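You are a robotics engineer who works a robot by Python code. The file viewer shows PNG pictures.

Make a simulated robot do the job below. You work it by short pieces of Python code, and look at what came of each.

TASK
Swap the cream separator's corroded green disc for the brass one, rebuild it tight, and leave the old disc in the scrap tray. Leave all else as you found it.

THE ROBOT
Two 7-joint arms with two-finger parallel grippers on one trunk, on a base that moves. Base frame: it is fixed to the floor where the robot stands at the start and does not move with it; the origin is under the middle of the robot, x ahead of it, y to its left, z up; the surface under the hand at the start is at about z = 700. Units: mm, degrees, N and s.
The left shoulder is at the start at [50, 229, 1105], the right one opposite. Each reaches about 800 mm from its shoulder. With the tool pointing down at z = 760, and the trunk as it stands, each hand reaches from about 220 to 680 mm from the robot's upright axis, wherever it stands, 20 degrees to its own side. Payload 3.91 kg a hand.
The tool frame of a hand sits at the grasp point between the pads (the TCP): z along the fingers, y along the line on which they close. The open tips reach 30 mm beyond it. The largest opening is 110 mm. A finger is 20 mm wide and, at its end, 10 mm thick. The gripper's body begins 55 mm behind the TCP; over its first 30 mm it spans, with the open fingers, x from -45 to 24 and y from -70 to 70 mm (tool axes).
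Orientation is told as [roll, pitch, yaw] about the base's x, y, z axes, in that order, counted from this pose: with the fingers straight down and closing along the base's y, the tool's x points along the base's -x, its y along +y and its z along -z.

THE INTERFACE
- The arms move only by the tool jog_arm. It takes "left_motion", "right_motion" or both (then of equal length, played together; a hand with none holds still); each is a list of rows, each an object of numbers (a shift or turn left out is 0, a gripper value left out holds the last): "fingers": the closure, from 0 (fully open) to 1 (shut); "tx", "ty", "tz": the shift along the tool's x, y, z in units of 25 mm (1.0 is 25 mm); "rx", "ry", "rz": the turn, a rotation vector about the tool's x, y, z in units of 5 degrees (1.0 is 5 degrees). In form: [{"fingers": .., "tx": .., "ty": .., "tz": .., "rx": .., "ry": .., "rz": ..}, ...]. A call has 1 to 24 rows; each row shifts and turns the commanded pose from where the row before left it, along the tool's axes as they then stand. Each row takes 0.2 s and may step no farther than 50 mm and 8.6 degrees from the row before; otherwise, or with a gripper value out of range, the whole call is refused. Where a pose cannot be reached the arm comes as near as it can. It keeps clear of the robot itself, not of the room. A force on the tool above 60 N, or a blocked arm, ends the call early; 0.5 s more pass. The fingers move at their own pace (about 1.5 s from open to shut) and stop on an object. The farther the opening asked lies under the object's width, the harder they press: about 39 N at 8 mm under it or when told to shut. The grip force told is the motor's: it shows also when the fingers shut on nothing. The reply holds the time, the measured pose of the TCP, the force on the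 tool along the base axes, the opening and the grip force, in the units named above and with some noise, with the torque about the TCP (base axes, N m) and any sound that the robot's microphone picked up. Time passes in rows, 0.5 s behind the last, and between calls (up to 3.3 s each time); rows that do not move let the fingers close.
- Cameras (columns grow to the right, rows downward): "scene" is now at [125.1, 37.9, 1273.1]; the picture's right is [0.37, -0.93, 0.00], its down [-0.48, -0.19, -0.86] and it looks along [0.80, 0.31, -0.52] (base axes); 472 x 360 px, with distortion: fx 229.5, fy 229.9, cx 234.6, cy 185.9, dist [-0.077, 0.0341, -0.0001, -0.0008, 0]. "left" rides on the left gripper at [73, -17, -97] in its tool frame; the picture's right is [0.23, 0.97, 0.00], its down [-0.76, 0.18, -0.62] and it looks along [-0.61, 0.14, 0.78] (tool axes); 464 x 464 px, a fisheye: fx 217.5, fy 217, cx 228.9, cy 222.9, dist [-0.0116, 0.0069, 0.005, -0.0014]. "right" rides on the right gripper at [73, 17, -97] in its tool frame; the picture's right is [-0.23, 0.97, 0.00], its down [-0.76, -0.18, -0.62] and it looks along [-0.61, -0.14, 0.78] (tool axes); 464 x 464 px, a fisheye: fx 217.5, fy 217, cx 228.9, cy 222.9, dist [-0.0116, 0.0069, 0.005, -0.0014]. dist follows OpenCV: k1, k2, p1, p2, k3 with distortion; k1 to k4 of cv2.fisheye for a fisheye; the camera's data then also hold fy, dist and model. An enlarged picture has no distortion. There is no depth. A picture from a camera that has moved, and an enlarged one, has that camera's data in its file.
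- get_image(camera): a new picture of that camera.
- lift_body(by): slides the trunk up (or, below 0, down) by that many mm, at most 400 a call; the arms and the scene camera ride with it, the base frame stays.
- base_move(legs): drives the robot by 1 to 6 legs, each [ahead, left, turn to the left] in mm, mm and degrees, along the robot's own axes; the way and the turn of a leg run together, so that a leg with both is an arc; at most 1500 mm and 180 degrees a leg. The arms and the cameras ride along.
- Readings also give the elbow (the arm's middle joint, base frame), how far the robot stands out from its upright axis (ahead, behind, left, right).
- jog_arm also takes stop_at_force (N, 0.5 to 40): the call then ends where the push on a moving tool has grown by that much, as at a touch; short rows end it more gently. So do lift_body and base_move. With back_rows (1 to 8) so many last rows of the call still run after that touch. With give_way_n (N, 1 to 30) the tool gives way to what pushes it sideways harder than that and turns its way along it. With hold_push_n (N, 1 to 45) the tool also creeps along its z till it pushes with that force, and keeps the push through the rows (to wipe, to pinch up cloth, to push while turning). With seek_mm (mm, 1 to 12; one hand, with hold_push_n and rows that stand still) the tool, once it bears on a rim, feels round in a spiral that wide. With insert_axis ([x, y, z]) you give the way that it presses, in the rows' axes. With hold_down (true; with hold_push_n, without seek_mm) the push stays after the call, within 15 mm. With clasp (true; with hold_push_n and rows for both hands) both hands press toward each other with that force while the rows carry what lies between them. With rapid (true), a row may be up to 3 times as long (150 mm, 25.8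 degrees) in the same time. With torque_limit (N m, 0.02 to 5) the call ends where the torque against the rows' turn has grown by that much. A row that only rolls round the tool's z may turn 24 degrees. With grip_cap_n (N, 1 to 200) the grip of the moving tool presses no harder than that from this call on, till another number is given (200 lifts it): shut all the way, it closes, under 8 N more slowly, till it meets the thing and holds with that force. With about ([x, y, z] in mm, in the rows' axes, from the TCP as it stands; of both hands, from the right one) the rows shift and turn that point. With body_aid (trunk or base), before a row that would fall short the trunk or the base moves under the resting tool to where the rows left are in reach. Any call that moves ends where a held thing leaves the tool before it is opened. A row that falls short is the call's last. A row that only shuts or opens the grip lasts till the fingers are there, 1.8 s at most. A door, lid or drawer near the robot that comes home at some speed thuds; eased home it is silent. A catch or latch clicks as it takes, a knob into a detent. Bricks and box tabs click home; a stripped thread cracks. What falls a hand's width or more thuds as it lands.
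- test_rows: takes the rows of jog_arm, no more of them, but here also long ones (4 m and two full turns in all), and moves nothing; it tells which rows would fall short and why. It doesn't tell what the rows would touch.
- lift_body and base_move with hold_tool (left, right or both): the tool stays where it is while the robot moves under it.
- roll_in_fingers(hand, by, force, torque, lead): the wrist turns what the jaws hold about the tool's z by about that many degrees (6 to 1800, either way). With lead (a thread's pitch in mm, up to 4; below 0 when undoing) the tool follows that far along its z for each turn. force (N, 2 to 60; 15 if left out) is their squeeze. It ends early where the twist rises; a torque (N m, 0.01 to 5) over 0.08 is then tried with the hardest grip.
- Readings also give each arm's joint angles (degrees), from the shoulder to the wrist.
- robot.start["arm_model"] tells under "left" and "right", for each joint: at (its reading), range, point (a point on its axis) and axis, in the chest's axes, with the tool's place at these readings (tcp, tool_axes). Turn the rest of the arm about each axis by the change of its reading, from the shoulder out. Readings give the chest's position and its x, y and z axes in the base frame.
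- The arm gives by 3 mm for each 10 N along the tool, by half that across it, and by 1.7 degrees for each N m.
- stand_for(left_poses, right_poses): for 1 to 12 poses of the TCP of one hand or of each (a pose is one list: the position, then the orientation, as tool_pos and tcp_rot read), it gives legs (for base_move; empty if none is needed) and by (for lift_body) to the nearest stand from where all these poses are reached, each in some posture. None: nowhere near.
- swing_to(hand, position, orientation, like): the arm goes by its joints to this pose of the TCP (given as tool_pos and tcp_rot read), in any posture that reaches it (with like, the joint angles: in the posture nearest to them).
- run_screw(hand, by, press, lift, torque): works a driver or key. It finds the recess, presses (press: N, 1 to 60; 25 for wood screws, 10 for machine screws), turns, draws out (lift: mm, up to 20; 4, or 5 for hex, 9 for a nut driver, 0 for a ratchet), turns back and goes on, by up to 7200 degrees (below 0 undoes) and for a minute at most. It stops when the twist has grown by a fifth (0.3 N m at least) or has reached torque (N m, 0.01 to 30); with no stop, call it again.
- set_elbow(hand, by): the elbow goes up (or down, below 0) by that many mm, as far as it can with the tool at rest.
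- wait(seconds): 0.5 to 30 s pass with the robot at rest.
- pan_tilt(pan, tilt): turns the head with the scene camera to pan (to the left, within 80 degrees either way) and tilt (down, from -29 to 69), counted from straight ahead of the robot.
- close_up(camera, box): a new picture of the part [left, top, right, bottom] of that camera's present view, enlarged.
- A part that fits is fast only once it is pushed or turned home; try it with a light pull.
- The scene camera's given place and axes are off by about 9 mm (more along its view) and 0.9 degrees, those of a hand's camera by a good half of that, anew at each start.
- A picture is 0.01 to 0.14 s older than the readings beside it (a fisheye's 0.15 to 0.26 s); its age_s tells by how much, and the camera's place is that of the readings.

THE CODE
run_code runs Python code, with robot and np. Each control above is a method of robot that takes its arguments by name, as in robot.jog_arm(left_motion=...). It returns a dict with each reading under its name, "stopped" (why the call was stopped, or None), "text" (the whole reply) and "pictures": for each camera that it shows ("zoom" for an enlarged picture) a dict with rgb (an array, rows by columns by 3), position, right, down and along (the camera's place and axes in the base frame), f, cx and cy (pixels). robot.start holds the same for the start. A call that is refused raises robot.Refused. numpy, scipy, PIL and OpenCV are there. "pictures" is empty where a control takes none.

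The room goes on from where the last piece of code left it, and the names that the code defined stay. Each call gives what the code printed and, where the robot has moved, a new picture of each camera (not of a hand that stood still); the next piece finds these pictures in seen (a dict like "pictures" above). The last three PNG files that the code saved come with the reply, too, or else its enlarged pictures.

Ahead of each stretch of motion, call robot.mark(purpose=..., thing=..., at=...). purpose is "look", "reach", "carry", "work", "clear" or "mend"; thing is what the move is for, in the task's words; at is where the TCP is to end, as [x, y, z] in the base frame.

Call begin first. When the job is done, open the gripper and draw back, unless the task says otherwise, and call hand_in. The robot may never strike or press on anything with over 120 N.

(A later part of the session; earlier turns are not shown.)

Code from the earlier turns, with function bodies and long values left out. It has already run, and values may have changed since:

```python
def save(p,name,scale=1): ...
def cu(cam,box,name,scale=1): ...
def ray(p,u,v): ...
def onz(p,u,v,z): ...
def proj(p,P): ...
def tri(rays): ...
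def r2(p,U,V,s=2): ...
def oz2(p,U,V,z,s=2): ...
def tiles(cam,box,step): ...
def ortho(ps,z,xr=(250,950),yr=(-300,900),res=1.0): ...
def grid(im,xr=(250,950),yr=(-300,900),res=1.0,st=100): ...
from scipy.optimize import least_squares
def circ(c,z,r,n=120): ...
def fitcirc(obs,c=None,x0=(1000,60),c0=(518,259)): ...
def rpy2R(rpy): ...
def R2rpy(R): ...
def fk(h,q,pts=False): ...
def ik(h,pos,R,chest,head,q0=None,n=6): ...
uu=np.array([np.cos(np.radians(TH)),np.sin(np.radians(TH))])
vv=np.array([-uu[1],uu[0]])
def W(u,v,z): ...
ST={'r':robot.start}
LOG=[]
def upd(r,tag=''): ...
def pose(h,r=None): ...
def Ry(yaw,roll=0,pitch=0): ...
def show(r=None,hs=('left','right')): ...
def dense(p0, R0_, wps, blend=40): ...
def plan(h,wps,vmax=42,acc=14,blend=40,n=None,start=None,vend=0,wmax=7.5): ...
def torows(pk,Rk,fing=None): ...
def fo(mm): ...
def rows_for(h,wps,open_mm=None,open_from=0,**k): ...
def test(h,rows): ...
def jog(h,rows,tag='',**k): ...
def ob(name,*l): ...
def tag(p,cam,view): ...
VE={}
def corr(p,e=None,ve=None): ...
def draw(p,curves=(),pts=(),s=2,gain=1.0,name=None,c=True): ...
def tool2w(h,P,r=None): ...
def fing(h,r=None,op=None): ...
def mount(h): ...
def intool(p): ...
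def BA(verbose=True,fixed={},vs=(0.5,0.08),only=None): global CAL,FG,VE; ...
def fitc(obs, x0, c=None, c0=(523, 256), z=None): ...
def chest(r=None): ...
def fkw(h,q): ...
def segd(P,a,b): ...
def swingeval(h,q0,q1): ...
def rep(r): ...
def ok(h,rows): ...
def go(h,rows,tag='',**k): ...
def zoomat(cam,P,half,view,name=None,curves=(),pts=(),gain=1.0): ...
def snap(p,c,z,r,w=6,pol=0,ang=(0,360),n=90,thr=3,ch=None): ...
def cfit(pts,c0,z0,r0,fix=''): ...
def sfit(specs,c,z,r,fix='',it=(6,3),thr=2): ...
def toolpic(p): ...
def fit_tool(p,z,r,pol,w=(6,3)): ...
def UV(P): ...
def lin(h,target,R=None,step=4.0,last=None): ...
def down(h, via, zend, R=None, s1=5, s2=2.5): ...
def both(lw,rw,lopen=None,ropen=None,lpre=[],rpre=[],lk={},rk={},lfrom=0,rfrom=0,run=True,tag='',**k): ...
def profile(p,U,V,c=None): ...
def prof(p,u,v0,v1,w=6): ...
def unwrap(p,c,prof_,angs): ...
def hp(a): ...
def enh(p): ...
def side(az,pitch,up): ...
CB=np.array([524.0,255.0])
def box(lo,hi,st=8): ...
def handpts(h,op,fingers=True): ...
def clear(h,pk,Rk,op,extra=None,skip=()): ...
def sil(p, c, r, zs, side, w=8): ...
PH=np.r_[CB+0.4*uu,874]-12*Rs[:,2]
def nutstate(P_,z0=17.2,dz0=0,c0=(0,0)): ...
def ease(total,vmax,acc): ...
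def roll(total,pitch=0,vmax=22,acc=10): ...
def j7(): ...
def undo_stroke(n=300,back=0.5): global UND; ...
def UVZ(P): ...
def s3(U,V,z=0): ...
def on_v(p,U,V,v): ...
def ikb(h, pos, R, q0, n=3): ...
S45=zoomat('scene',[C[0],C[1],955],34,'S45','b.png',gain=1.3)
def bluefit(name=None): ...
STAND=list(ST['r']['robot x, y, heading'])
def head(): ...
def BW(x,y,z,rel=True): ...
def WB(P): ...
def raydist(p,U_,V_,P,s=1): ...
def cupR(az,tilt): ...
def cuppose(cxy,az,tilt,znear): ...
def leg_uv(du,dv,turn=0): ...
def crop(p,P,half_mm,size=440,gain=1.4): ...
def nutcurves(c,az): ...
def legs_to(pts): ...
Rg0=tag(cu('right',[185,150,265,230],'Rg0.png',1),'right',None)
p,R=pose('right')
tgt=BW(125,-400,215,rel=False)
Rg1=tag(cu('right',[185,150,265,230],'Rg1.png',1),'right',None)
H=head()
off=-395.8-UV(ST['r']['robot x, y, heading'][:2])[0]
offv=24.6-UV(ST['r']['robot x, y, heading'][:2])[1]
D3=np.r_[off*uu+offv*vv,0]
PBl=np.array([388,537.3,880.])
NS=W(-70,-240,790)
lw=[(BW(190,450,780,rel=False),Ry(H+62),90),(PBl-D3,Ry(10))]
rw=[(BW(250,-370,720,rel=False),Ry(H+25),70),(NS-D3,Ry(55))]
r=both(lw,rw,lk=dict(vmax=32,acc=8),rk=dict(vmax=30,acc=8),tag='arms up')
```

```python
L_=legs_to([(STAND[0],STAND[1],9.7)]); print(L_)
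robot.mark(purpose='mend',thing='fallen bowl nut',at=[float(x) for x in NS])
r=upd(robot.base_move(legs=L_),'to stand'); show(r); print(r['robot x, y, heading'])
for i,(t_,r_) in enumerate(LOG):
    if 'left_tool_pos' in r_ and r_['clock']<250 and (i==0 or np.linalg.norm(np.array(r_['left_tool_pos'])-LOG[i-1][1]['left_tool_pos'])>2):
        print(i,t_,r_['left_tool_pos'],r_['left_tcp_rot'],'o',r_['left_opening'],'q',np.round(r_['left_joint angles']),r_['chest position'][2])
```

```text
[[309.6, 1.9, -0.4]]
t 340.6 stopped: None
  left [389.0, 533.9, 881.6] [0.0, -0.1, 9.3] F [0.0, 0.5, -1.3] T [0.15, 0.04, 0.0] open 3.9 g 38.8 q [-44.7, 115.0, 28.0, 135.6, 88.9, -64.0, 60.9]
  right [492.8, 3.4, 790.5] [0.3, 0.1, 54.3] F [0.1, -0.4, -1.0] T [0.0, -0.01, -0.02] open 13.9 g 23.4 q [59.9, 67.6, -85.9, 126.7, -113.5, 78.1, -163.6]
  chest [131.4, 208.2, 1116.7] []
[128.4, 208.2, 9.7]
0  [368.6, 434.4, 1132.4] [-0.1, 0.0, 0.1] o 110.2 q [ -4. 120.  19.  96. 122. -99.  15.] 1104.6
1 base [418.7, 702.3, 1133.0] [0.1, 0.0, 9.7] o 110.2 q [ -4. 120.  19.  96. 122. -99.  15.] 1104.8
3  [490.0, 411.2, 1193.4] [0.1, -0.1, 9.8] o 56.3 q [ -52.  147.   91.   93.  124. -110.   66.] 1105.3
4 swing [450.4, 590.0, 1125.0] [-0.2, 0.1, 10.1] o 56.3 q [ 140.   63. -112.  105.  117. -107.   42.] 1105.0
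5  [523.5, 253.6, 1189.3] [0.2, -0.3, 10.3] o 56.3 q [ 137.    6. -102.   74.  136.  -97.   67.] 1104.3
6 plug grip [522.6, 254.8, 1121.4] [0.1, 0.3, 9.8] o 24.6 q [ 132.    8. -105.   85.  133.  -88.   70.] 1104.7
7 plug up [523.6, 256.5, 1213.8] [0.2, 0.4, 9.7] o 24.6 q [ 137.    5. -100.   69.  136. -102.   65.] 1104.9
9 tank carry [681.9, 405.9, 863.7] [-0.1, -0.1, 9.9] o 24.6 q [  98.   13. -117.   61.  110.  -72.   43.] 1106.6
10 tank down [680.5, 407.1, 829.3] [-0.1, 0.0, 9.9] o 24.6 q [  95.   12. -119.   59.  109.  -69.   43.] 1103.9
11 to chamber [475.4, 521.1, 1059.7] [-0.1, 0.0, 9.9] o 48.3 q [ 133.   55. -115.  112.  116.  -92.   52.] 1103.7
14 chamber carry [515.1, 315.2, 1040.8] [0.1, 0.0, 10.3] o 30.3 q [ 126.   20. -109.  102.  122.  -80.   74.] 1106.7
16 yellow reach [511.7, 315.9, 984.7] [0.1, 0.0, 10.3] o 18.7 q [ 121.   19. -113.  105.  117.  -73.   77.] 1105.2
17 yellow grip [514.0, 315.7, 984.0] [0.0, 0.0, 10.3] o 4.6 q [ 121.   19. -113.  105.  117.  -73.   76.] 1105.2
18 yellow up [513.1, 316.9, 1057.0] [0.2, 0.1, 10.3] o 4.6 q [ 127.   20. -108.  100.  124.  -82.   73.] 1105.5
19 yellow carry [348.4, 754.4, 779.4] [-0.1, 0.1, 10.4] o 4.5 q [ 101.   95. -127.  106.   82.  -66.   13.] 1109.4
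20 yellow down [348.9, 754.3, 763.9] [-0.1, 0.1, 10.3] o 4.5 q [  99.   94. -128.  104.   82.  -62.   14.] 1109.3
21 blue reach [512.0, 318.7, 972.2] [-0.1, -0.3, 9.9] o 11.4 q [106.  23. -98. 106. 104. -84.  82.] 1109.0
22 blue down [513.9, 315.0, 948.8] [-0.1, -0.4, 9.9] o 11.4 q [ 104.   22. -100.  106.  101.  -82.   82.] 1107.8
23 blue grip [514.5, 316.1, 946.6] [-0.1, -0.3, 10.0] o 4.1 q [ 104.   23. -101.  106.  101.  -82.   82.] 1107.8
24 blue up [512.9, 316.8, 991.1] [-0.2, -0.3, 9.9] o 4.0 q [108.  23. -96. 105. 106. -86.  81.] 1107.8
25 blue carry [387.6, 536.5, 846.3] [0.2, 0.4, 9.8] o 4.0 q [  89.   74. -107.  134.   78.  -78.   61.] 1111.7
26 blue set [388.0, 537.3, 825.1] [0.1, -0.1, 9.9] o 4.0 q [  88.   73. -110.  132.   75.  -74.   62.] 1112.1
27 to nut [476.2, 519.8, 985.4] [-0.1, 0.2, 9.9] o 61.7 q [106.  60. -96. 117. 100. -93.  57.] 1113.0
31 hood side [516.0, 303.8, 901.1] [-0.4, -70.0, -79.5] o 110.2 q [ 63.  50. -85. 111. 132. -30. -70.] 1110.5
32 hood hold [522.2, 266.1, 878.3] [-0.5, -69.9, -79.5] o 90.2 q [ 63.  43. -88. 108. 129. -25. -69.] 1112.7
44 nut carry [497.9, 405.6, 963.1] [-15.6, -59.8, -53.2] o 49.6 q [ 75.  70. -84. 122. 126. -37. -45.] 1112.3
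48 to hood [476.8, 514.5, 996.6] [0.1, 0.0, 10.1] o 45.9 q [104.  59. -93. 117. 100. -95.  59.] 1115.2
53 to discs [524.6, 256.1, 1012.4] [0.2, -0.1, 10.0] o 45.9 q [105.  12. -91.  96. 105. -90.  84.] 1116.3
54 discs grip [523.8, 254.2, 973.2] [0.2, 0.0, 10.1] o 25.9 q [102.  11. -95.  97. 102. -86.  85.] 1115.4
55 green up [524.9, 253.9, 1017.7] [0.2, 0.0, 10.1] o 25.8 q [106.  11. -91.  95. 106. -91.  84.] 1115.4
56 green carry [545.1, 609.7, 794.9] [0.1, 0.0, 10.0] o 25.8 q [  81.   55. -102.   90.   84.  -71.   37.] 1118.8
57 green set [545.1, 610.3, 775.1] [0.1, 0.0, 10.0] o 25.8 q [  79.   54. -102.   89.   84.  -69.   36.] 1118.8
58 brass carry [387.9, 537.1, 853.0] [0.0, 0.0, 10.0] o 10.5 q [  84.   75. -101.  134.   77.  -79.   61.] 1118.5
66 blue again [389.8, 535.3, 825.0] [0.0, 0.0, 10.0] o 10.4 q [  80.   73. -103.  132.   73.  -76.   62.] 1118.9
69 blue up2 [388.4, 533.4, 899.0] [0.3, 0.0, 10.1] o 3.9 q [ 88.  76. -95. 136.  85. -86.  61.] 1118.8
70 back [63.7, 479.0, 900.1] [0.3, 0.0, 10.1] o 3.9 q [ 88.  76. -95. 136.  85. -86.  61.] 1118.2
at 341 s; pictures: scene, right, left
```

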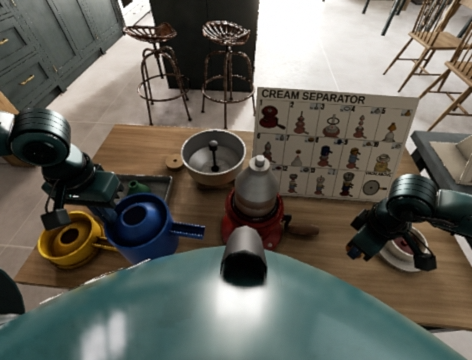

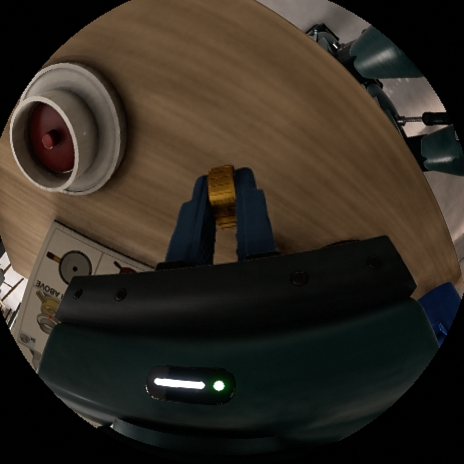

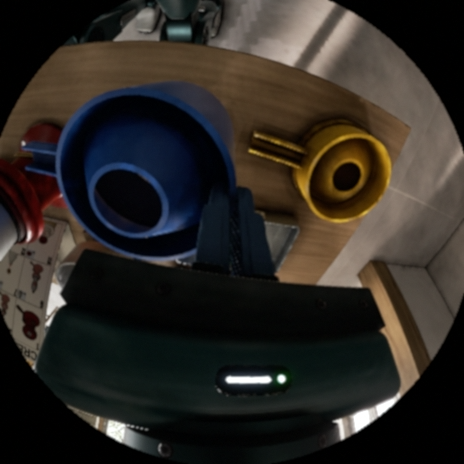

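```python
print(VE, S45['view'])
S60=zoomat('scene',np.array([524,255,965.]),26,S45['view'])
cv_=[circ([524,255],974,7.2),circ([524,255],960,19)] if True else None
a=draw(S60,cv_); b=draw(S45,cv_)
save(np.hstack([a[:700],b[:700]]),'cmp.png')
```

```text
{'L0': array([ 0.1,  0.3, -0.2, -0.1,  0. , -0.1]), 'L2': array([ 0.,  0., -0., -0.,  0.,  0.]), 'L3': array([-0.1, -0.1,  0.2,  0.1, -0. ,  0. ]), 'R0': array([-0. ,  0.1,  0.1, -0. , -0. ,  0. ]), 'R1': array([ 0.1,  0. , -0. ,  0.1,  0.1, -0. ]), 'R2': array([-0.1, -0.3, -0.1, -0. , -0. ,  0. ]), 'S0': array([-0. ,  0. , -0.3,  0. ,  0. ,  0. ]), 'S2': array([ 0.1, -0. ,  0.2, -0. , -0. , -0. ])} S45
at 341 s; pictures: cmp.png
```

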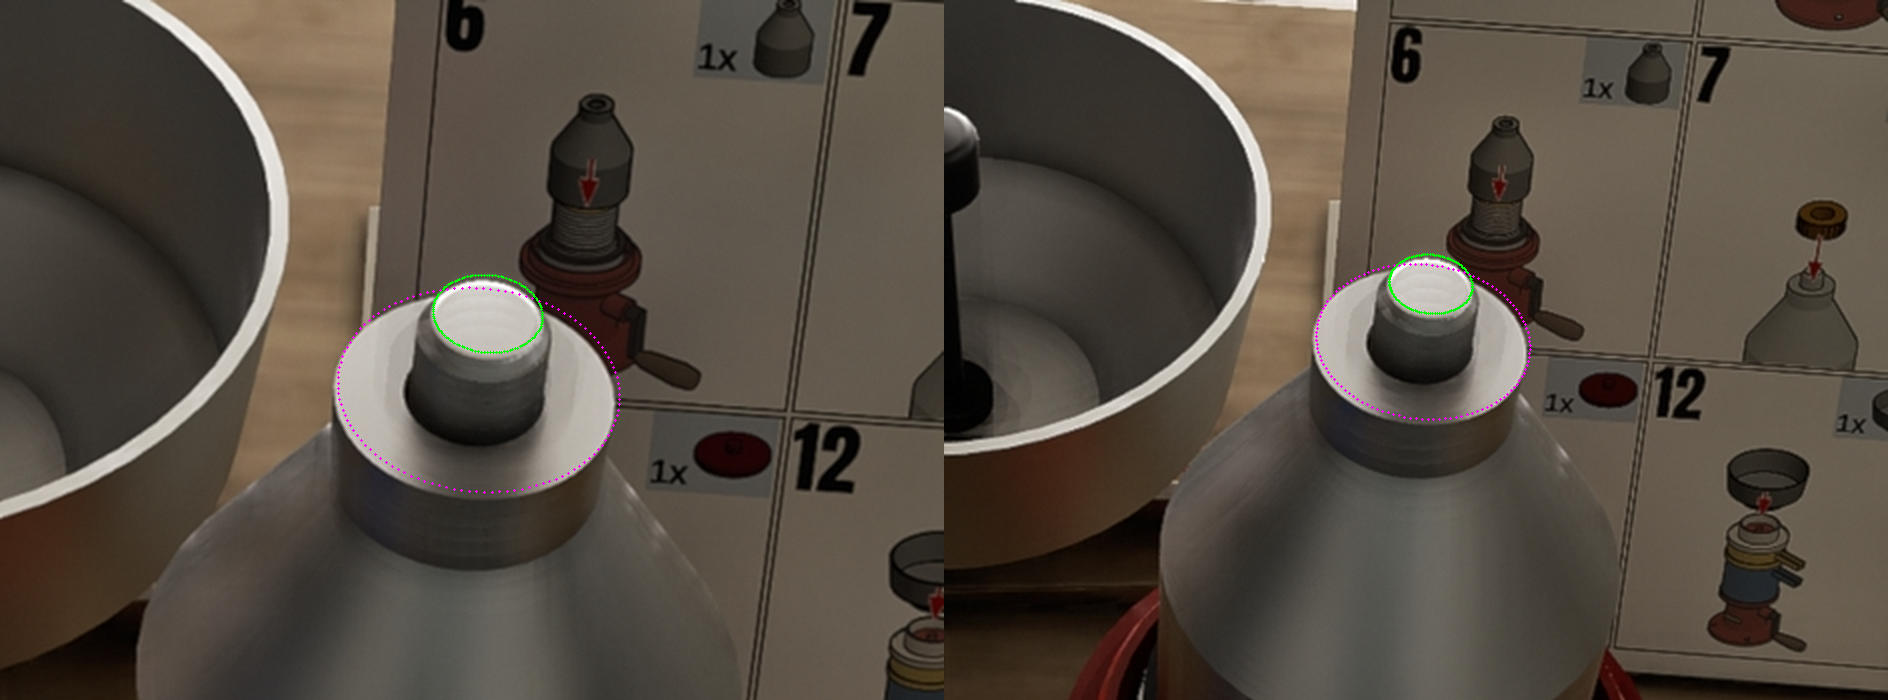

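```python
pr_,Rr_=pose('right'); NS=np.r_[pr_[:2],741.]
robot.mark(purpose='mend',thing='fallen bowl nut',at=[float(NS[0]),float(NS[1]),737.])
r=both([(np.array([388,537.3,829.]),Ry(10))],[(NS,Ry(54.5))],lk=dict(vmax=14,acc=4),rk=dict(vmax=14,acc=4),tag='both down'); show(r)
if not r['stopped']:
    r=go('left',lin('left',[388,537.3,822.5],Ry(10),step=1.6),'blue set',stop_at_force=2.5); show(r,('left',))
    r=go('right',lin('right',np.r_[NS[:2],733.5],Ry(54.5),step=1.5),'nut set',stop_at_force=2); show(r,('right',))
```

```text
8 ['every row is in reach']
t 343.1 stopped: None
  left [387.3, 537.3, 828.4] [0.0, -0.1, 9.9] F [-0.2, 0.4, -2.4] T [0.09, 0.01, -0.02] open 3.9 g 39.0 q [-53.1, 120.2, 23.2, 132.8, 80.1, -53.4, 66.0]
  right [494.3, 4.3, 738.7] [-0.1, -0.2, 54.3] F [-0.3, -0.1, -0.4] T [0.02, 0.02, -0.03] open 13.9 g 23.9 q [54.6, 64.7, -88.9, 121.3, -120.2, 72.0, -163.4]
  chest [130.8, 207.6, 1118.5] ["left joints allow a turn about the tool's z of: [240.0, -100.0]", "right joints allow a turn about the tool's z of: [360.0, -10.0]"]
t 344.4 stopped: stopped in row 4 (left hand): the force on the tool changed by as much as was asked; the commanded pose now lies on the row's line, as far along as the tool got
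  left [388.8, 537.3, 826.7] [0.0, -0.1, 10.0] F [-0.1, 0.2, -1.9] T [0.14, 0.03, -0.02] open 3.9 g 39.3 q [-53.8, 120.5, 23.1, 132.4, 79.5, -52.9, 66.2]
  chest [130.8, 207.6, 1118.5] ["left joints allow a turn about the tool's z of: [240.0, -100.0]", "stopped in row 4 (left hand): the force on the tool changed by as much as was asked; the commanded pose now lies on the row's line, as far along as the tool got"]
t 345.7 stopped: stopped in row 4 (right hand): the force on the tool changed by as much as was asked; the commanded pose now lies on the row's line, as far along as the tool got
  right [494.1, 2.9, 736.3] [-0.1, -0.2, 54.3] F [0.0, 0.3, 0.6] T [0.0, 0.0, -0.01] open 13.9 g 23.7 q [54.3, 64.6, -89.1, 121.1, -120.5, 71.7, -163.4]
  chest [130.7, 207.6, 1118.5] ["right joints allow a turn about the tool's z of: [360.0, -10.0]", "stopped in row 4 (right hand): the force on the tool changed by as much as was asked; the commanded pose now lies on the row's line, as far along as the tool got"]
at 346 s; pictures: scene, right, left
```

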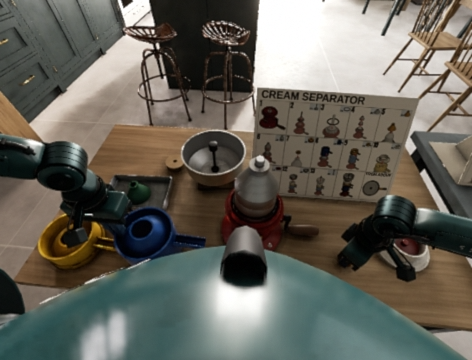

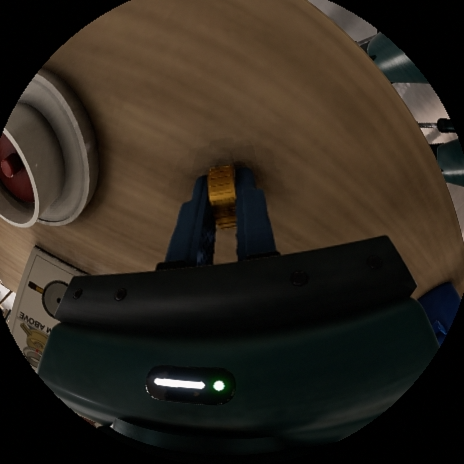

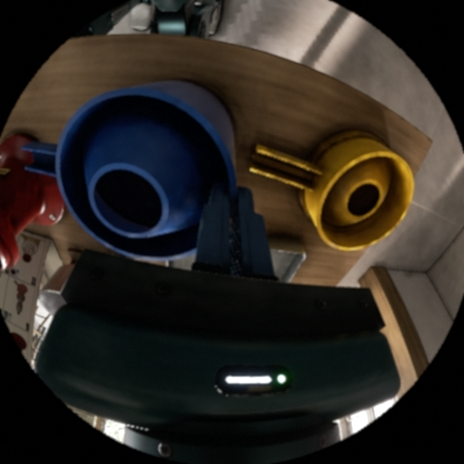

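```python
pl_,Rl_=pose('left'); pr_,Rr_=pose('right'); ey=-Rr_[:,1]; ey[2]=0; ez=np.array([0,0,1.])
NS=pr_.copy()
rk=[(3,4),(9,13),(16,22),(21,26),(25,26.5),(29,27.5),(33,28.7),(37,29.7),(41,30.3),(44,30.5)]
pk=[pr_]+[pr_+a*ey+b*ez for a,b in rk]
Rrows=[{'fingers':fo(62)}]+torows(np.array(pk),np.array([Rr_]*len(pk)))
Lw=[(pl_+[0,0,60],Rl_,25),(np.array([415,560,945.]),Ry(10))]
Lrows=[{'fingers':fo(11)}]+rows_for('left',Lw,n=len(rk),vmax=30,acc=8)
print(len(Lrows),len(Rrows),rep(robot.test_rows(left_motion=Lrows,right_motion=Rrows)))
robot.mark(purpose='mend',thing='fallen bowl nut',at=[float(x) for x in pk[-1]])
r=upd(robot.jog_arm(left_motion=Lrows,right_motion=Rrows),'tip nut'); show(r)
```

```text
11 11 ['every row is in reach']
t 348.9 stopped: None
  left [414.5, 557.7, 944.3] [0.0, -0.1, 9.9] F [0.1, 0.8, -0.8] T [0.04, -0.03, -0.01] open 11.1 g 0.0 q [-31.2, 115.9, 26.2, 129.4, 102.8, -70.4, 50.1]
  right [529.6, -22.3, 768.4] [-0.1, -0.2, 54.2] F [0.2, -0.4, 0.5] T [0.02, -0.03, -0.03] open 62.0 g 0.0 q [58.5, 68.0, -85.6, 117.7, -112.6, 73.6, -172.1]
  chest [130.8, 207.5, 1118.5] ["left joints allow a turn about the tool's z of: [220.0, -140.0]", "right joints allow a turn about the tool's z of: [350.0, 0.0]"]
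at 349 s; pictures: scene, right, left
```

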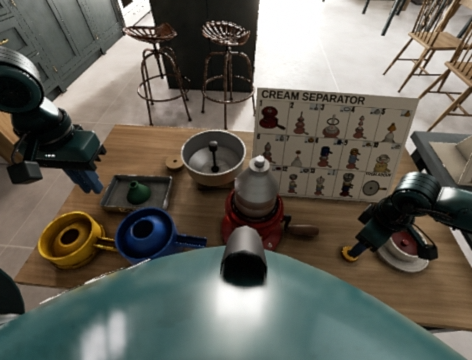

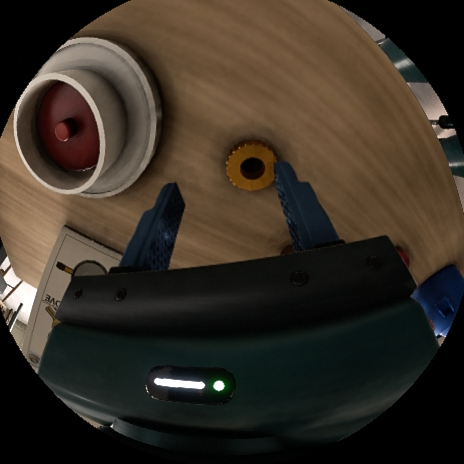

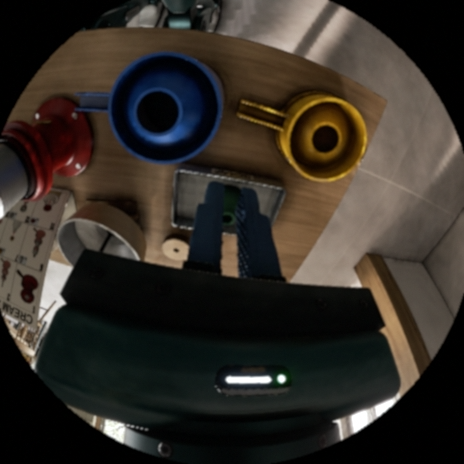

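```python
Rn8=tag(cu('right',[212,126,292,206],'Rn8.png',2),'right',None)
c0=oz2(corr(Rn8),464,464,714)
x,info=sfit([(Rn8,1)],c0[:2],714,9.4,fix='r',it=(20,8,4)); print(c0,x,info)
x2,info=sfit([(Rn8,1)],x[:2],714,9.4,fix='z',it=(8,4)); print(x2,info)
draw(Rn8,[circ(x2[:2],714,9.4),circ(x2[:2],714,19)],name='Rn8.png',gain=1.4)
q0=np.array(ST['r']['left_joint angles']); HD=head()
Rs=side(0,20,0)
for nm,P_,R_,like in [('down',W(0,270,985),Ry(10),[106,60,-96,117,100,-93,57]),('half',np.array([497.9,405.6,963.1]),rpy2R([-15.6,-59.8,-53.2]),[75,70,-84,122,126,-37,-45]),('side',PH-150*Rs[:,2]+[0,0,35],Rs,[70,65,-84,120,128,-35,-60])]:
    q1,e_=ik('left',P_,R_,chest(),head(),q0=like,n=1)
    print(nm,np.round(P_),q1,e_,np.round(swingeval('left',q0,q1)))
    print(np.round([np.r_[UVZ(fkw('left',q0+(q1-q0)*s)[0]),fkw('left',q0+(q1-q0)*s)[1][:,2]*100] for s in np.linspace(0,1,7)]))
```

```text
[512.9 -12.9 714. ] [517.  -10.1 702.2   9.4] n=42 med=0.01 in=1.00
[517.2  -9.9 714.    9.4] n=90 med=0.00 in=1.00
down [477. 521. 985.] [ 112.   60. -105.  118.  101.  -89.   56.] 0.0 [ 59.   8. 615. 220.]
[[ -55.  318.  946.    0.   -0. -100.]
 [ -60.  368.  955.    5.   -5. -100.]
 [ -61.  374.  946.    9.  -17.  -98.]
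 [ -50.  345.  938.   10.  -28.  -95.]
 [ -32.  302.  941.    6.  -32.  -95.]
 [ -15.  270.  957.    1.  -22.  -97.]
 [   1.  269.  985.    0.    1. -100.]]
half [498. 406. 963.] [ 52.  69. -59. 122. 118. -44. -41.] 0.0 [ 20.   8. 575. 211.]
[[ -55.  318.  946.    0.   -0. -100.]
 [ -52.  333.  945.    9.  -15.  -98.]
 [ -46.  328.  941.   19.  -32.  -93.]
 [ -35.  304.  938.   27.  -48.  -83.]
 [ -20.  263.  940.   32.  -62.  -71.]
 [  -7.  211.  950.   33.  -74.  -59.]
 [  -1.  153.  964.   28.  -83.  -49.]]
side [498. 405. 964.] [ 44.  65. -52. 114. 133. -51. -69.] 0.0 [ 19.   9. 574. 208.]
[[ -55.  318.  946.    0.   -0. -100.]
 [ -54.  332.  945.    6.  -18.  -98.]
 [ -49.  327.  940.   14.  -38.  -91.]
 [ -38.  304.  937.   21.  -57.  -79.]
 [ -22.  265.  939.   25.  -73.  -64.]
 [  -7.  214.  949.   24.  -85.  -48.]
 [   4.  155.  964.   17.  -92.  -35.]]
at 349 s; pictures: Rn8.png
```

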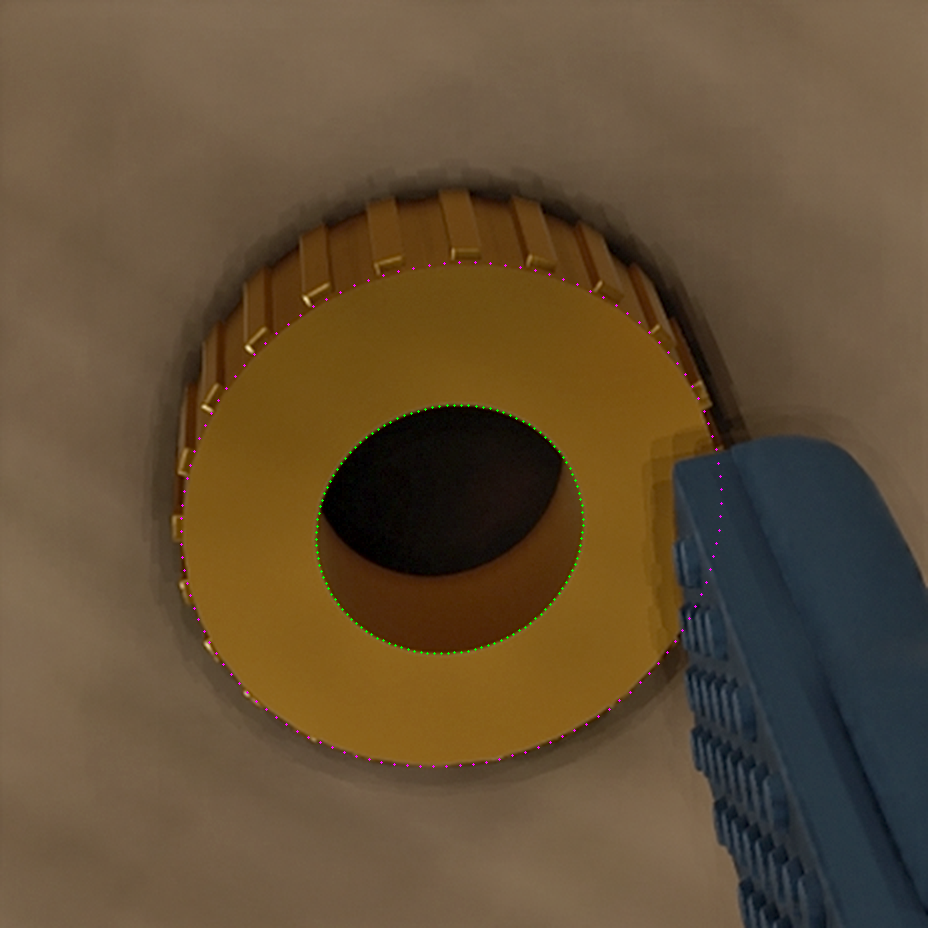

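```python
P1=PH-185*Rs[:,2]+[0,0,30]
q1,e_=ik('left',P1,Rs,chest(),head(),q0=[72,68,-84,122,128,-35,-62],n=1); print(q1,np.round(swingeval('left',q0,q1)))
robot.mark(purpose='reach',thing='bowl hood, to hold it while the nut is screwed on',at=[float(x) for x in PH])
r=upd(robot.swing_to(hand='left',position=[float(x) for x in P1],orientation=[float(x) for x in R2rpy(Rs)],like=[72,68,-84,122,128,-35,-62]),'swing side'); show(r,('left',))
NF=np.array([517.2,-9.9,733.])
lw=[(PH-90*Rs[:,2]+[0,0,18],Rs,30),(PH-38*Rs[:,2]+[0,0,8],Rs)]; rw=[(NF+[0,0,20],Ry(50),8),(NF,Ry(50))]
pk,Rk,pr=plan('left',lw,vmax=15,acc=4); print(len(pk),[round(float(np.linalg.norm((p_+30*Rs[:,2])[:2]-CB))) for p_ in pk])
both(lw,rw,lopen=110,ropen=54,lk=dict(vmax=15,acc=4),rk=dict(vmax=10,acc=3),run=False)
```

```text
[ 30.  63. -33. 113. 130. -61. -67.] [ 15.   5. 574. 181.]
t 352.7 stopped: None
  left [491.8, 436.7, 972.2] [0.4, -69.7, -80.5] F [-0.3, -0.6, -0.2] T [0.02, 0.01, 0.03] open 11.1 g 0.1 q [60.2, 72.5, -70.5, 113.0, 146.3, -51.0, -79.8]
  chest [130.7, 207.6, 1118.2] []
15 [156, 154, 149, 139, 127, 114, 100, 87, 74, 61, 48, 35, 26, 21, 19]
14 ['every row is in reach']
at 353 s; pictures: scene, left
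```

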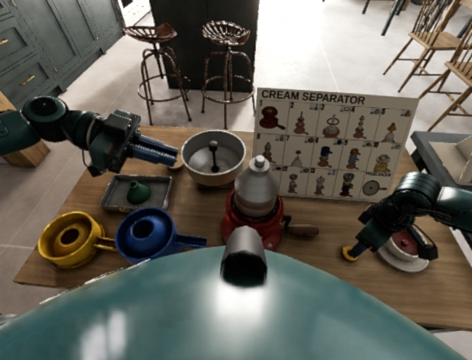

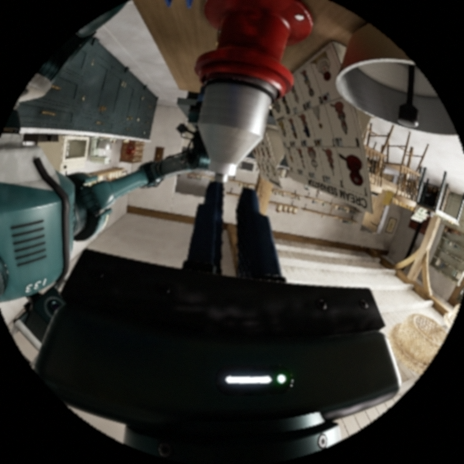

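```python
r=both(lw,rw,lopen=110,ropen=54,lk=dict(vmax=15,acc=4),rk=dict(vmax=10,acc=3),tag='hood side2'); show(r)
Rn9=tag(cu('right',[185,140,270,225],'Rn9.png',2),'right',None)
b=sfit([(intool(Rn9),1)],[0,0],19,9.4,fix='r',it=(14,5,3)); print(b)
L60=tag(cu('left',[130,60,330,260],'L60.png',2),'left',None)
draw(L60,[circ(CB,900,46),circ(CB,842,46),circ(CB,960,19)],name='L60.png')
```

```text
14 ['every row is in reach']
t 356.3 stopped: None
  left [515.6, 302.3, 898.7] [0.0, -70.2, -79.9] F [-0.6, -0.6, 0.4] T [-0.01, 0.03, 0.0] open 109.9 g 0.1 q [59.5, 50.9, -82.3, 111.3, 130.3, -30.0, -71.0]
  right [517.3, -8.5, 732.5] [0.0, 0.1, 50.3] F [0.2, 1.4, -0.2] T [0.01, 0.01, 0.01] open 54.5 g 0.1 q [55.0, 64.5, -88.3, 116.0, -117.6, 70.6, -164.6]
  chest [130.7, 207.5, 1118.0] ["left joints allow a turn about the tool's z of: [110.0, -270.0]", "right joints allow a turn about the tool's z of: [360.0, -10.0]"]
(array([ 0.9,  2.2, 16.8,  9.4]), 'n=90 med=0.00 in=1.00')
at 356 s; pictures: scene, right, left, Rn9.png, L60.png
```

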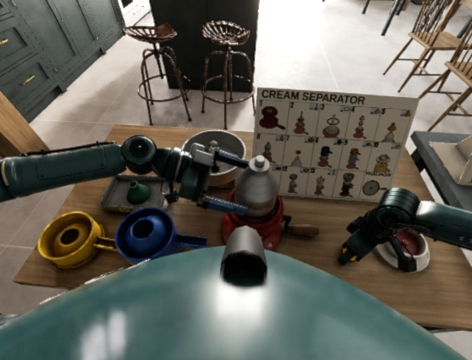

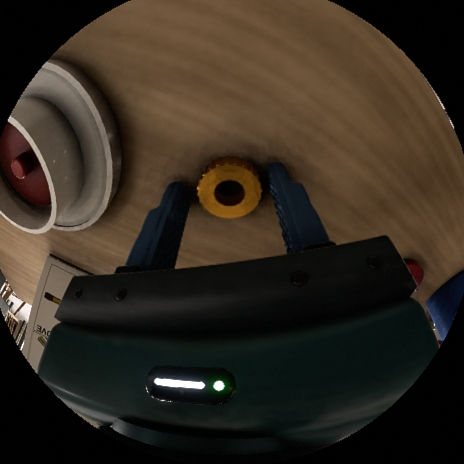

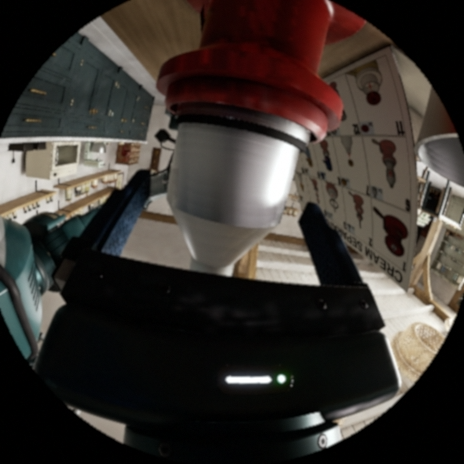

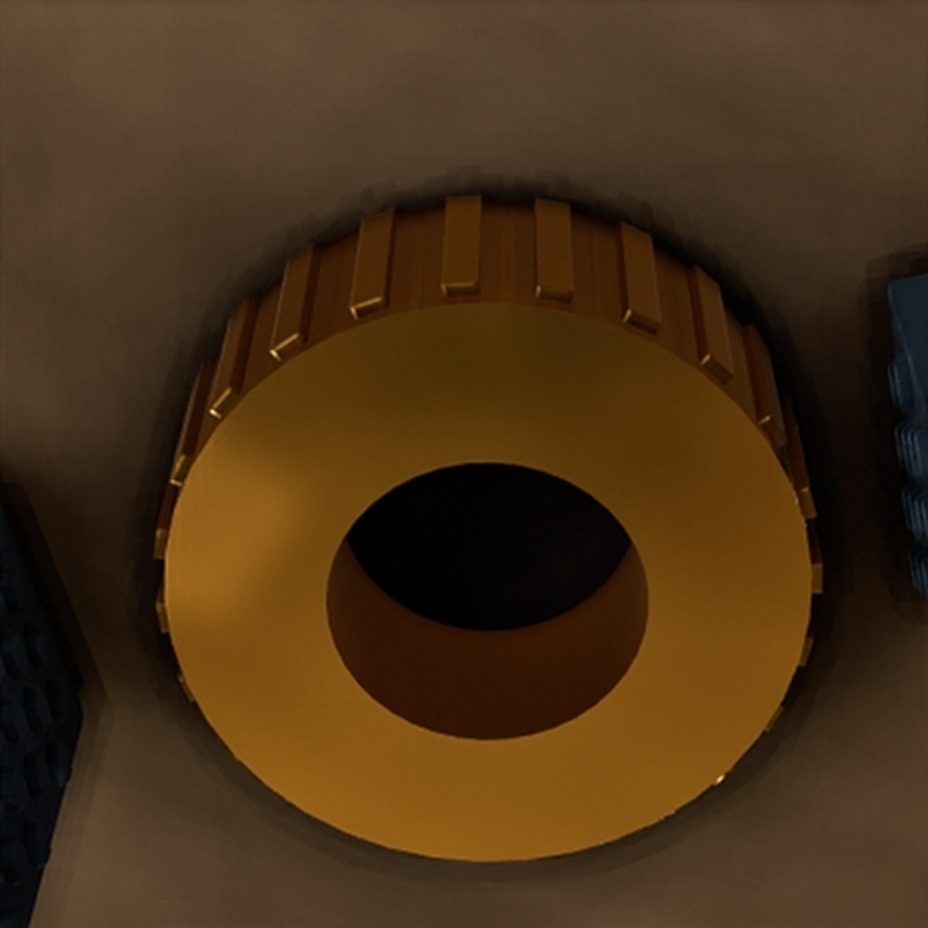

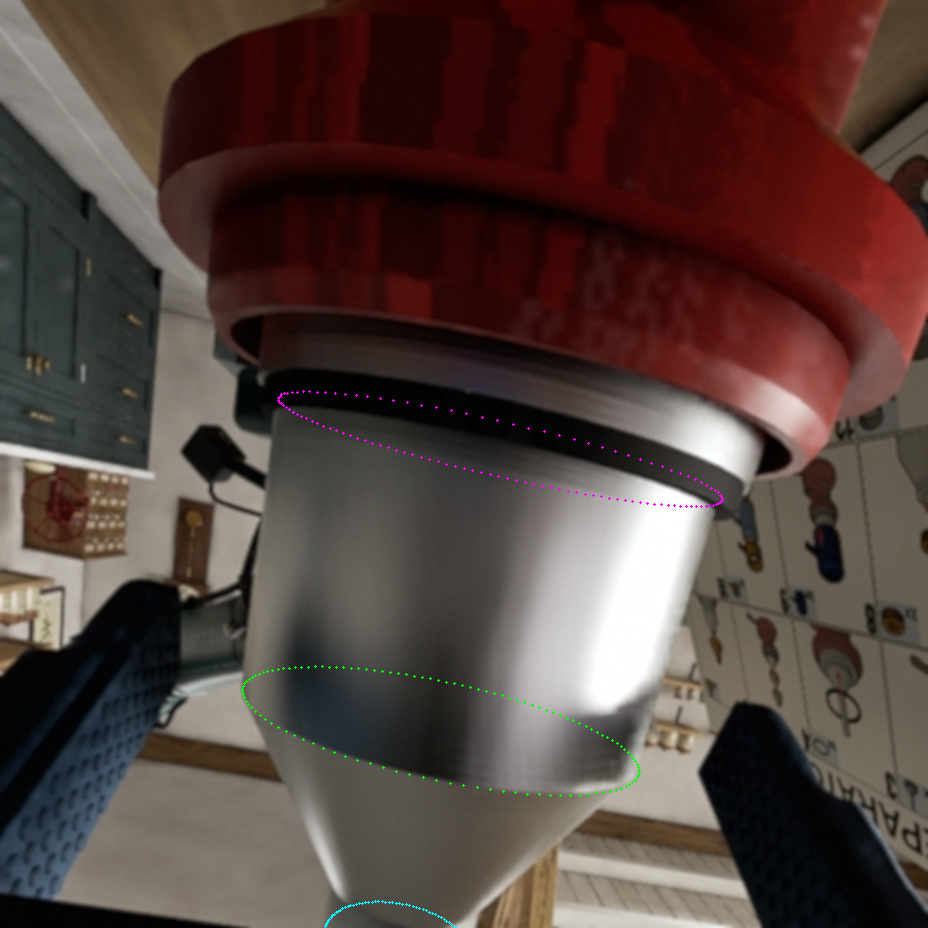

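```python
r=go('left',rows_for('left',[(PH,Rs)],vmax=10,acc=4),'to hood hold',stop_at_force=6); show(r,('left',))
if not r['stopped']:
    r=jog('left',[{'fingers':1.0},{'tx':0.0}],'hood hold2',grip_cap_n=200); show(r,('left',))
    robot.mark(purpose='carry',thing='bowl nut',at=[524.,255.,1003.])
    r=jog('right',[{'fingers':1.0},{'tx':0.0},{'tz':-0.12},{'tz':-0.2}],'nut grip flat',grip_cap_n=22); show(r,('right',))
    Rn10=tag(cu('right',[185,140,270,225],'Rn10.png',2),'right',None)
    print(sfit([(intool(Rn10),1)],[0,0],17,9.4,fix='r',it=(14,5,3)))
```

```text
t 358.5 stopped: None
  left [525.2, 264.7, 879.0] [0.1, -70.2, -79.9] F [-1.2, 0.2, -0.1] T [-0.02, -0.01, -0.02] open 109.9 g 0.1 q [59.0, 44.1, -84.8, 107.9, 126.1, -26.1, -68.5]
  chest [130.7, 207.5, 1118.0] ["left joints allow a turn about the tool's z of: [110.0, -270.0]"]
t 359.5 stopped: None
  left [523.9, 266.0, 878.1] [0.1, -70.2, -80.0] F [0.0, 0.1, -0.9] T [0.02, 0.01, 0.0] open 88.8 g 38.7 q [58.9, 44.1, -84.7, 108.0, 126.0, -26.1, -68.5]
  chest [130.7, 207.5, 1118.0] ["left joints allow a turn about the tool's z of: [110.0, -270.0]"]
t 361.8 stopped: None
  right [517.8, -10.2, 740.2] [0.0, 0.0, 50.3] F [0.0, -0.3, 0.3] T [-0.02, 0.01, 0.03] open 35.7 g 22.5 q [55.7, 65.2, -87.8, 117.1, -116.8, 71.4, -164.7]
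  chest [130.7, 207.5, 1118.0] ["right joints allow a turn about the tool's z of: [360.0, -10.0]"]
(array([ 1. ,  0.2, 17. ,  9.4]), 'n=90 med=0.00 in=1.00')
at 362 s; pictures: scene, right, left, Rn10.png
```

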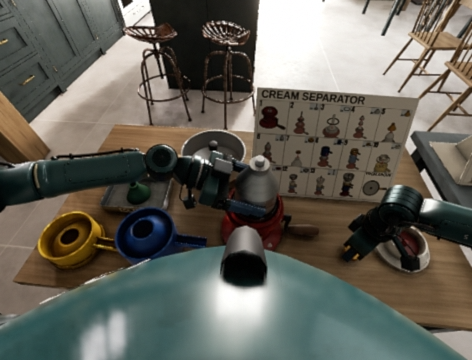

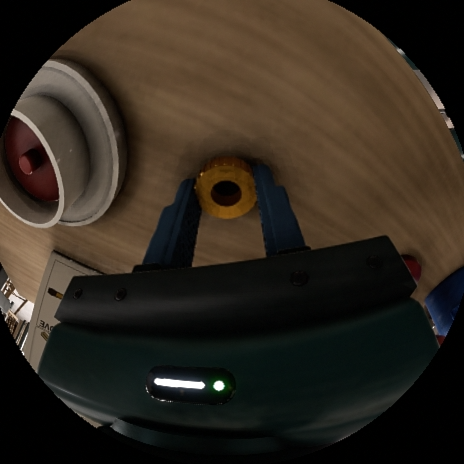

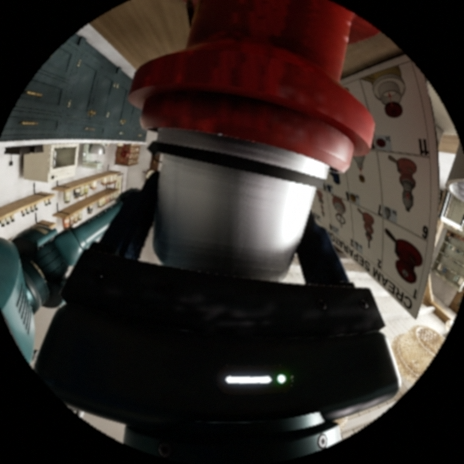

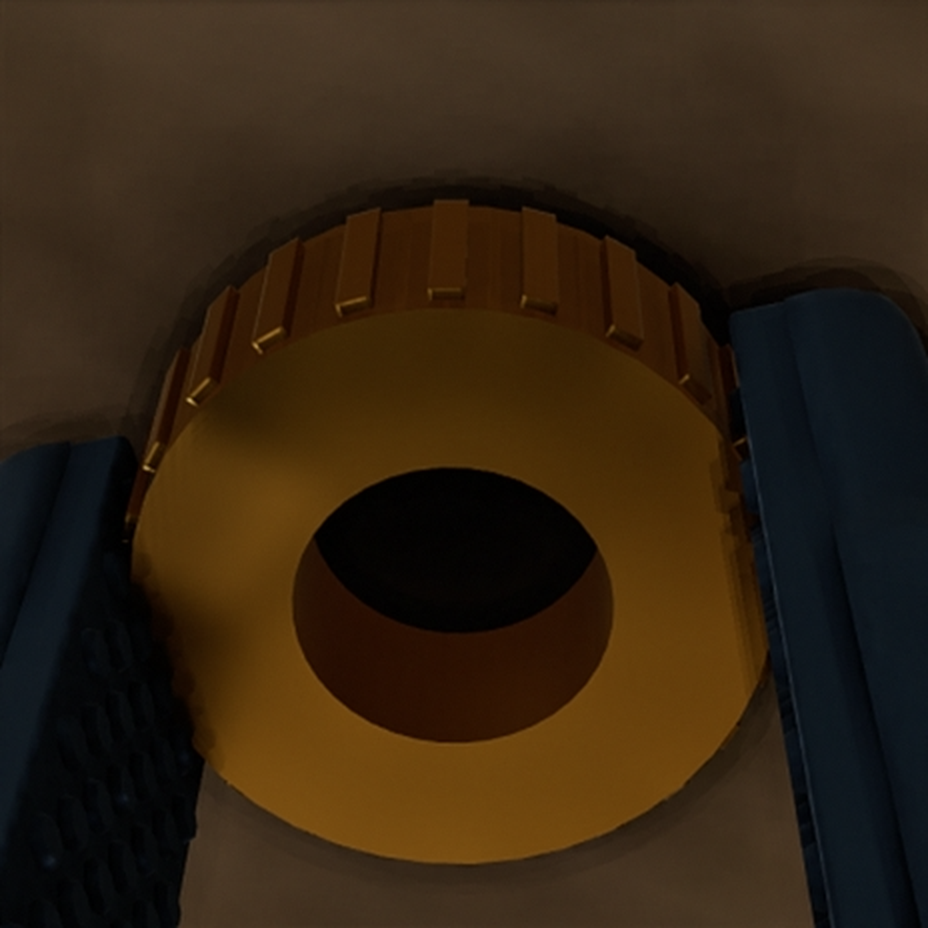

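```python
p,R=pose('right')
wps=[(np.array([512,30,900.]),Ry(55),80),(np.array([520,165,1024.]),Ry(68),60),(np.array([524,255,1014.]),Ry(74))]
rows=rows_for('right',wps,vmax=23,acc=5); print(len(rows))
pk,Rk,_=plan('right',wps,vmax=23,acc=5); print([(round(float(np.linalg.norm(x[:2]-CB))),round(float(x[2]-31))) for x in pk])
r=go('right',rows,'nut to spindle'); show(r)
Rn11=tag(cu('right',[185,140,270,225],'Rn11.png',2),'right',None)
print(sfit([(intool(Rn11),1)],[0,0],17,9.4,fix='r',it=(14,5,3)))
S61=zoomat('scene',np.array([524,255,980.]),26,None,name='S61.png')
```

```text
23
[(265, 709), (264, 712), (263, 720), (259, 733), (255, 750), (250, 772), (244, 794), (237, 816), (229, 837), (218, 858), (206, 877), (193, 895), (177, 912), (161, 928), (144, 944), (127, 959), (108, 972), (87, 981), (65, 986), (42, 987), (24, 986), (11, 984), (3, 983), (0, 983)]
t 366.9 stopped: None
  left [523.9, 265.9, 878.1] [0.1, -70.2, -80.0] F [0.3, -0.4, 0.1] T [0.02, -0.01, -0.06] open 88.8 g 38.4 q [58.6, 44.0, -84.7, 107.8, 126.1, -26.2, -68.9]
  right [524.1, 256.2, 1013.1] [0.1, 0.1, 73.7] F [0.6, 0.0, -0.9] T [-0.02, -0.01, -0.03] open 35.7 g 21.8 q [94.2, 18.4, -79.3, 102.0, -83.4, 100.9, -159.7]
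  chest [132.3, 206.8, 1119.0] ["right joints allow a turn about the tool's z of: [360.0, -10.0]"]
(array([ 0.9,  0.2, 17. ,  9.4]), 'n=63 med=0.02 in=1.00')
at 367 s; pictures: scene, right, Rn11.png, S61.png
```

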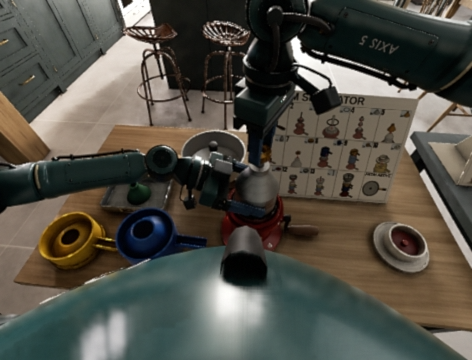

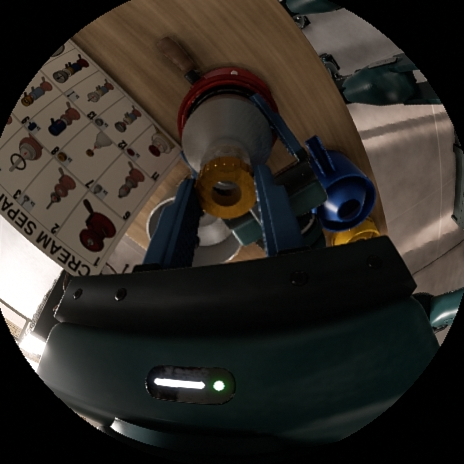

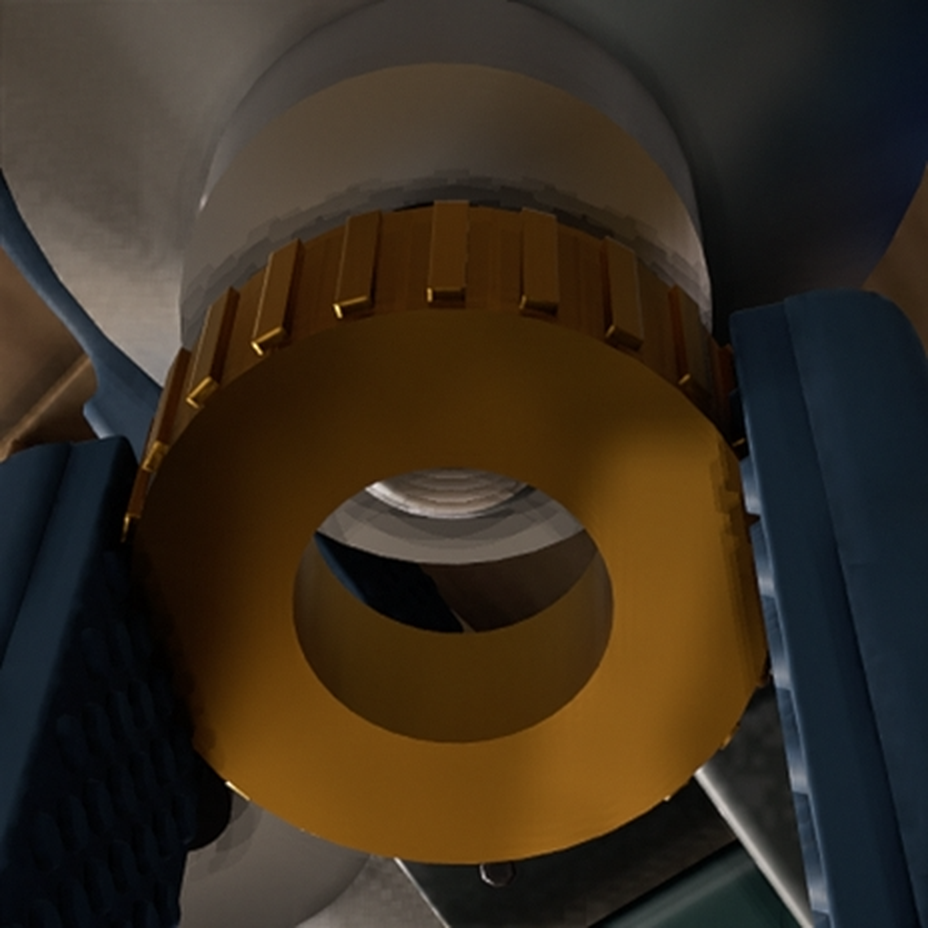

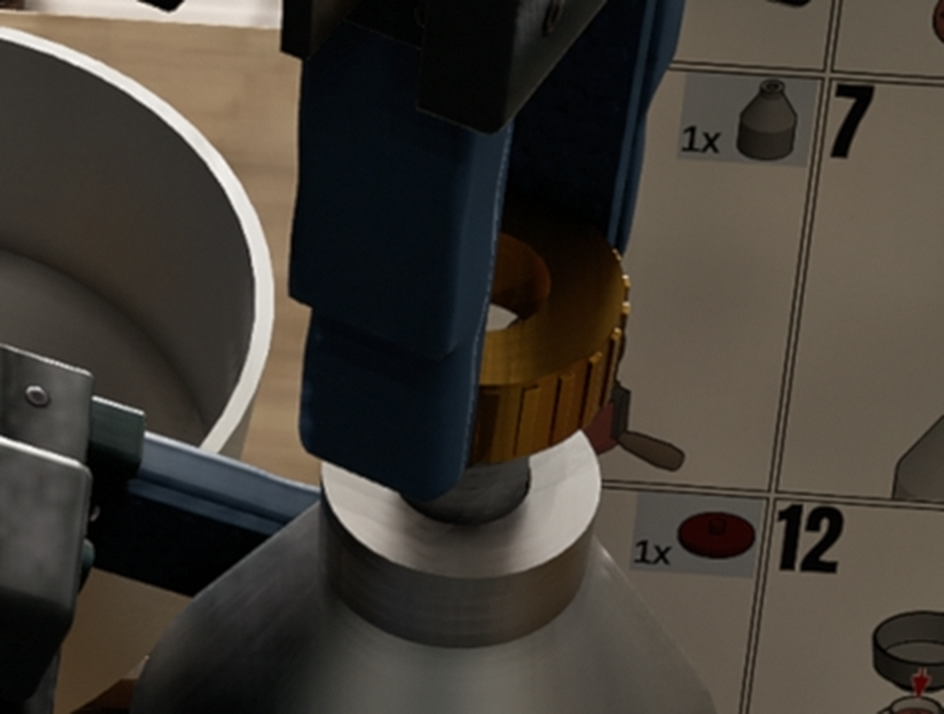

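```python
np.set_printoptions(precision=2,suppress=True)
q=intool(Rn11)
def fit_pts(q,pix,z,r,fix='r'):
    rays_=[r2(q,*x) for x in pix]
    def res(a):
        out=[]
        for o,d in rays_:
            t=((a[2] if fix=='r' else z)-o[2])/d[2]; P=o+t*d; out.append(np.hypot(P[0]-a[0],P[1]-a[1])-r)
        return np.array(out+[0.001*(a[2]-z)])
    s=least_squares(res,[0,0,z]); return s.x,np.round(s.fun,2)
neck=[(455,63),(350,85),(270,135),(205,205),(183,275),(560,85),(640,145),(690,215),(706,275),(460,563),(390,555),(540,552),(330,532),(582,530)]
print(fit_pts(q,neck,53,19)); print(fit_pts(q,neck,52,19,fix='zr'))
draw(q,[circ([0.9,0.2],52,19),circ([0.9,0.2],38,7.2),circ([0.9,0.2],39.6,8.8),circ([0.9,0.2],31,9.4)],name='al.png',gain=1.6)
```

```text
(array([ 7.87, -0.45, 53.94]), array([ 0.08, -0.24, -0.35,  0.28,  0.29,  0.21, -0.05,  0.03, -0.16,
       -0.  , -0.13,  0.3 , -0.29,  0.02,  0.  ]))
(array([ 8.68, -0.25, 52.  ]), array([-0.14, -0.46, -0.57,  0.03,  0.03, -0.  , -0.26, -0.19, -0.38,
       -0.28, -0.41,  0.03, -0.57, -0.24,  0.  ]))
at 367 s; pictures: al.png
```

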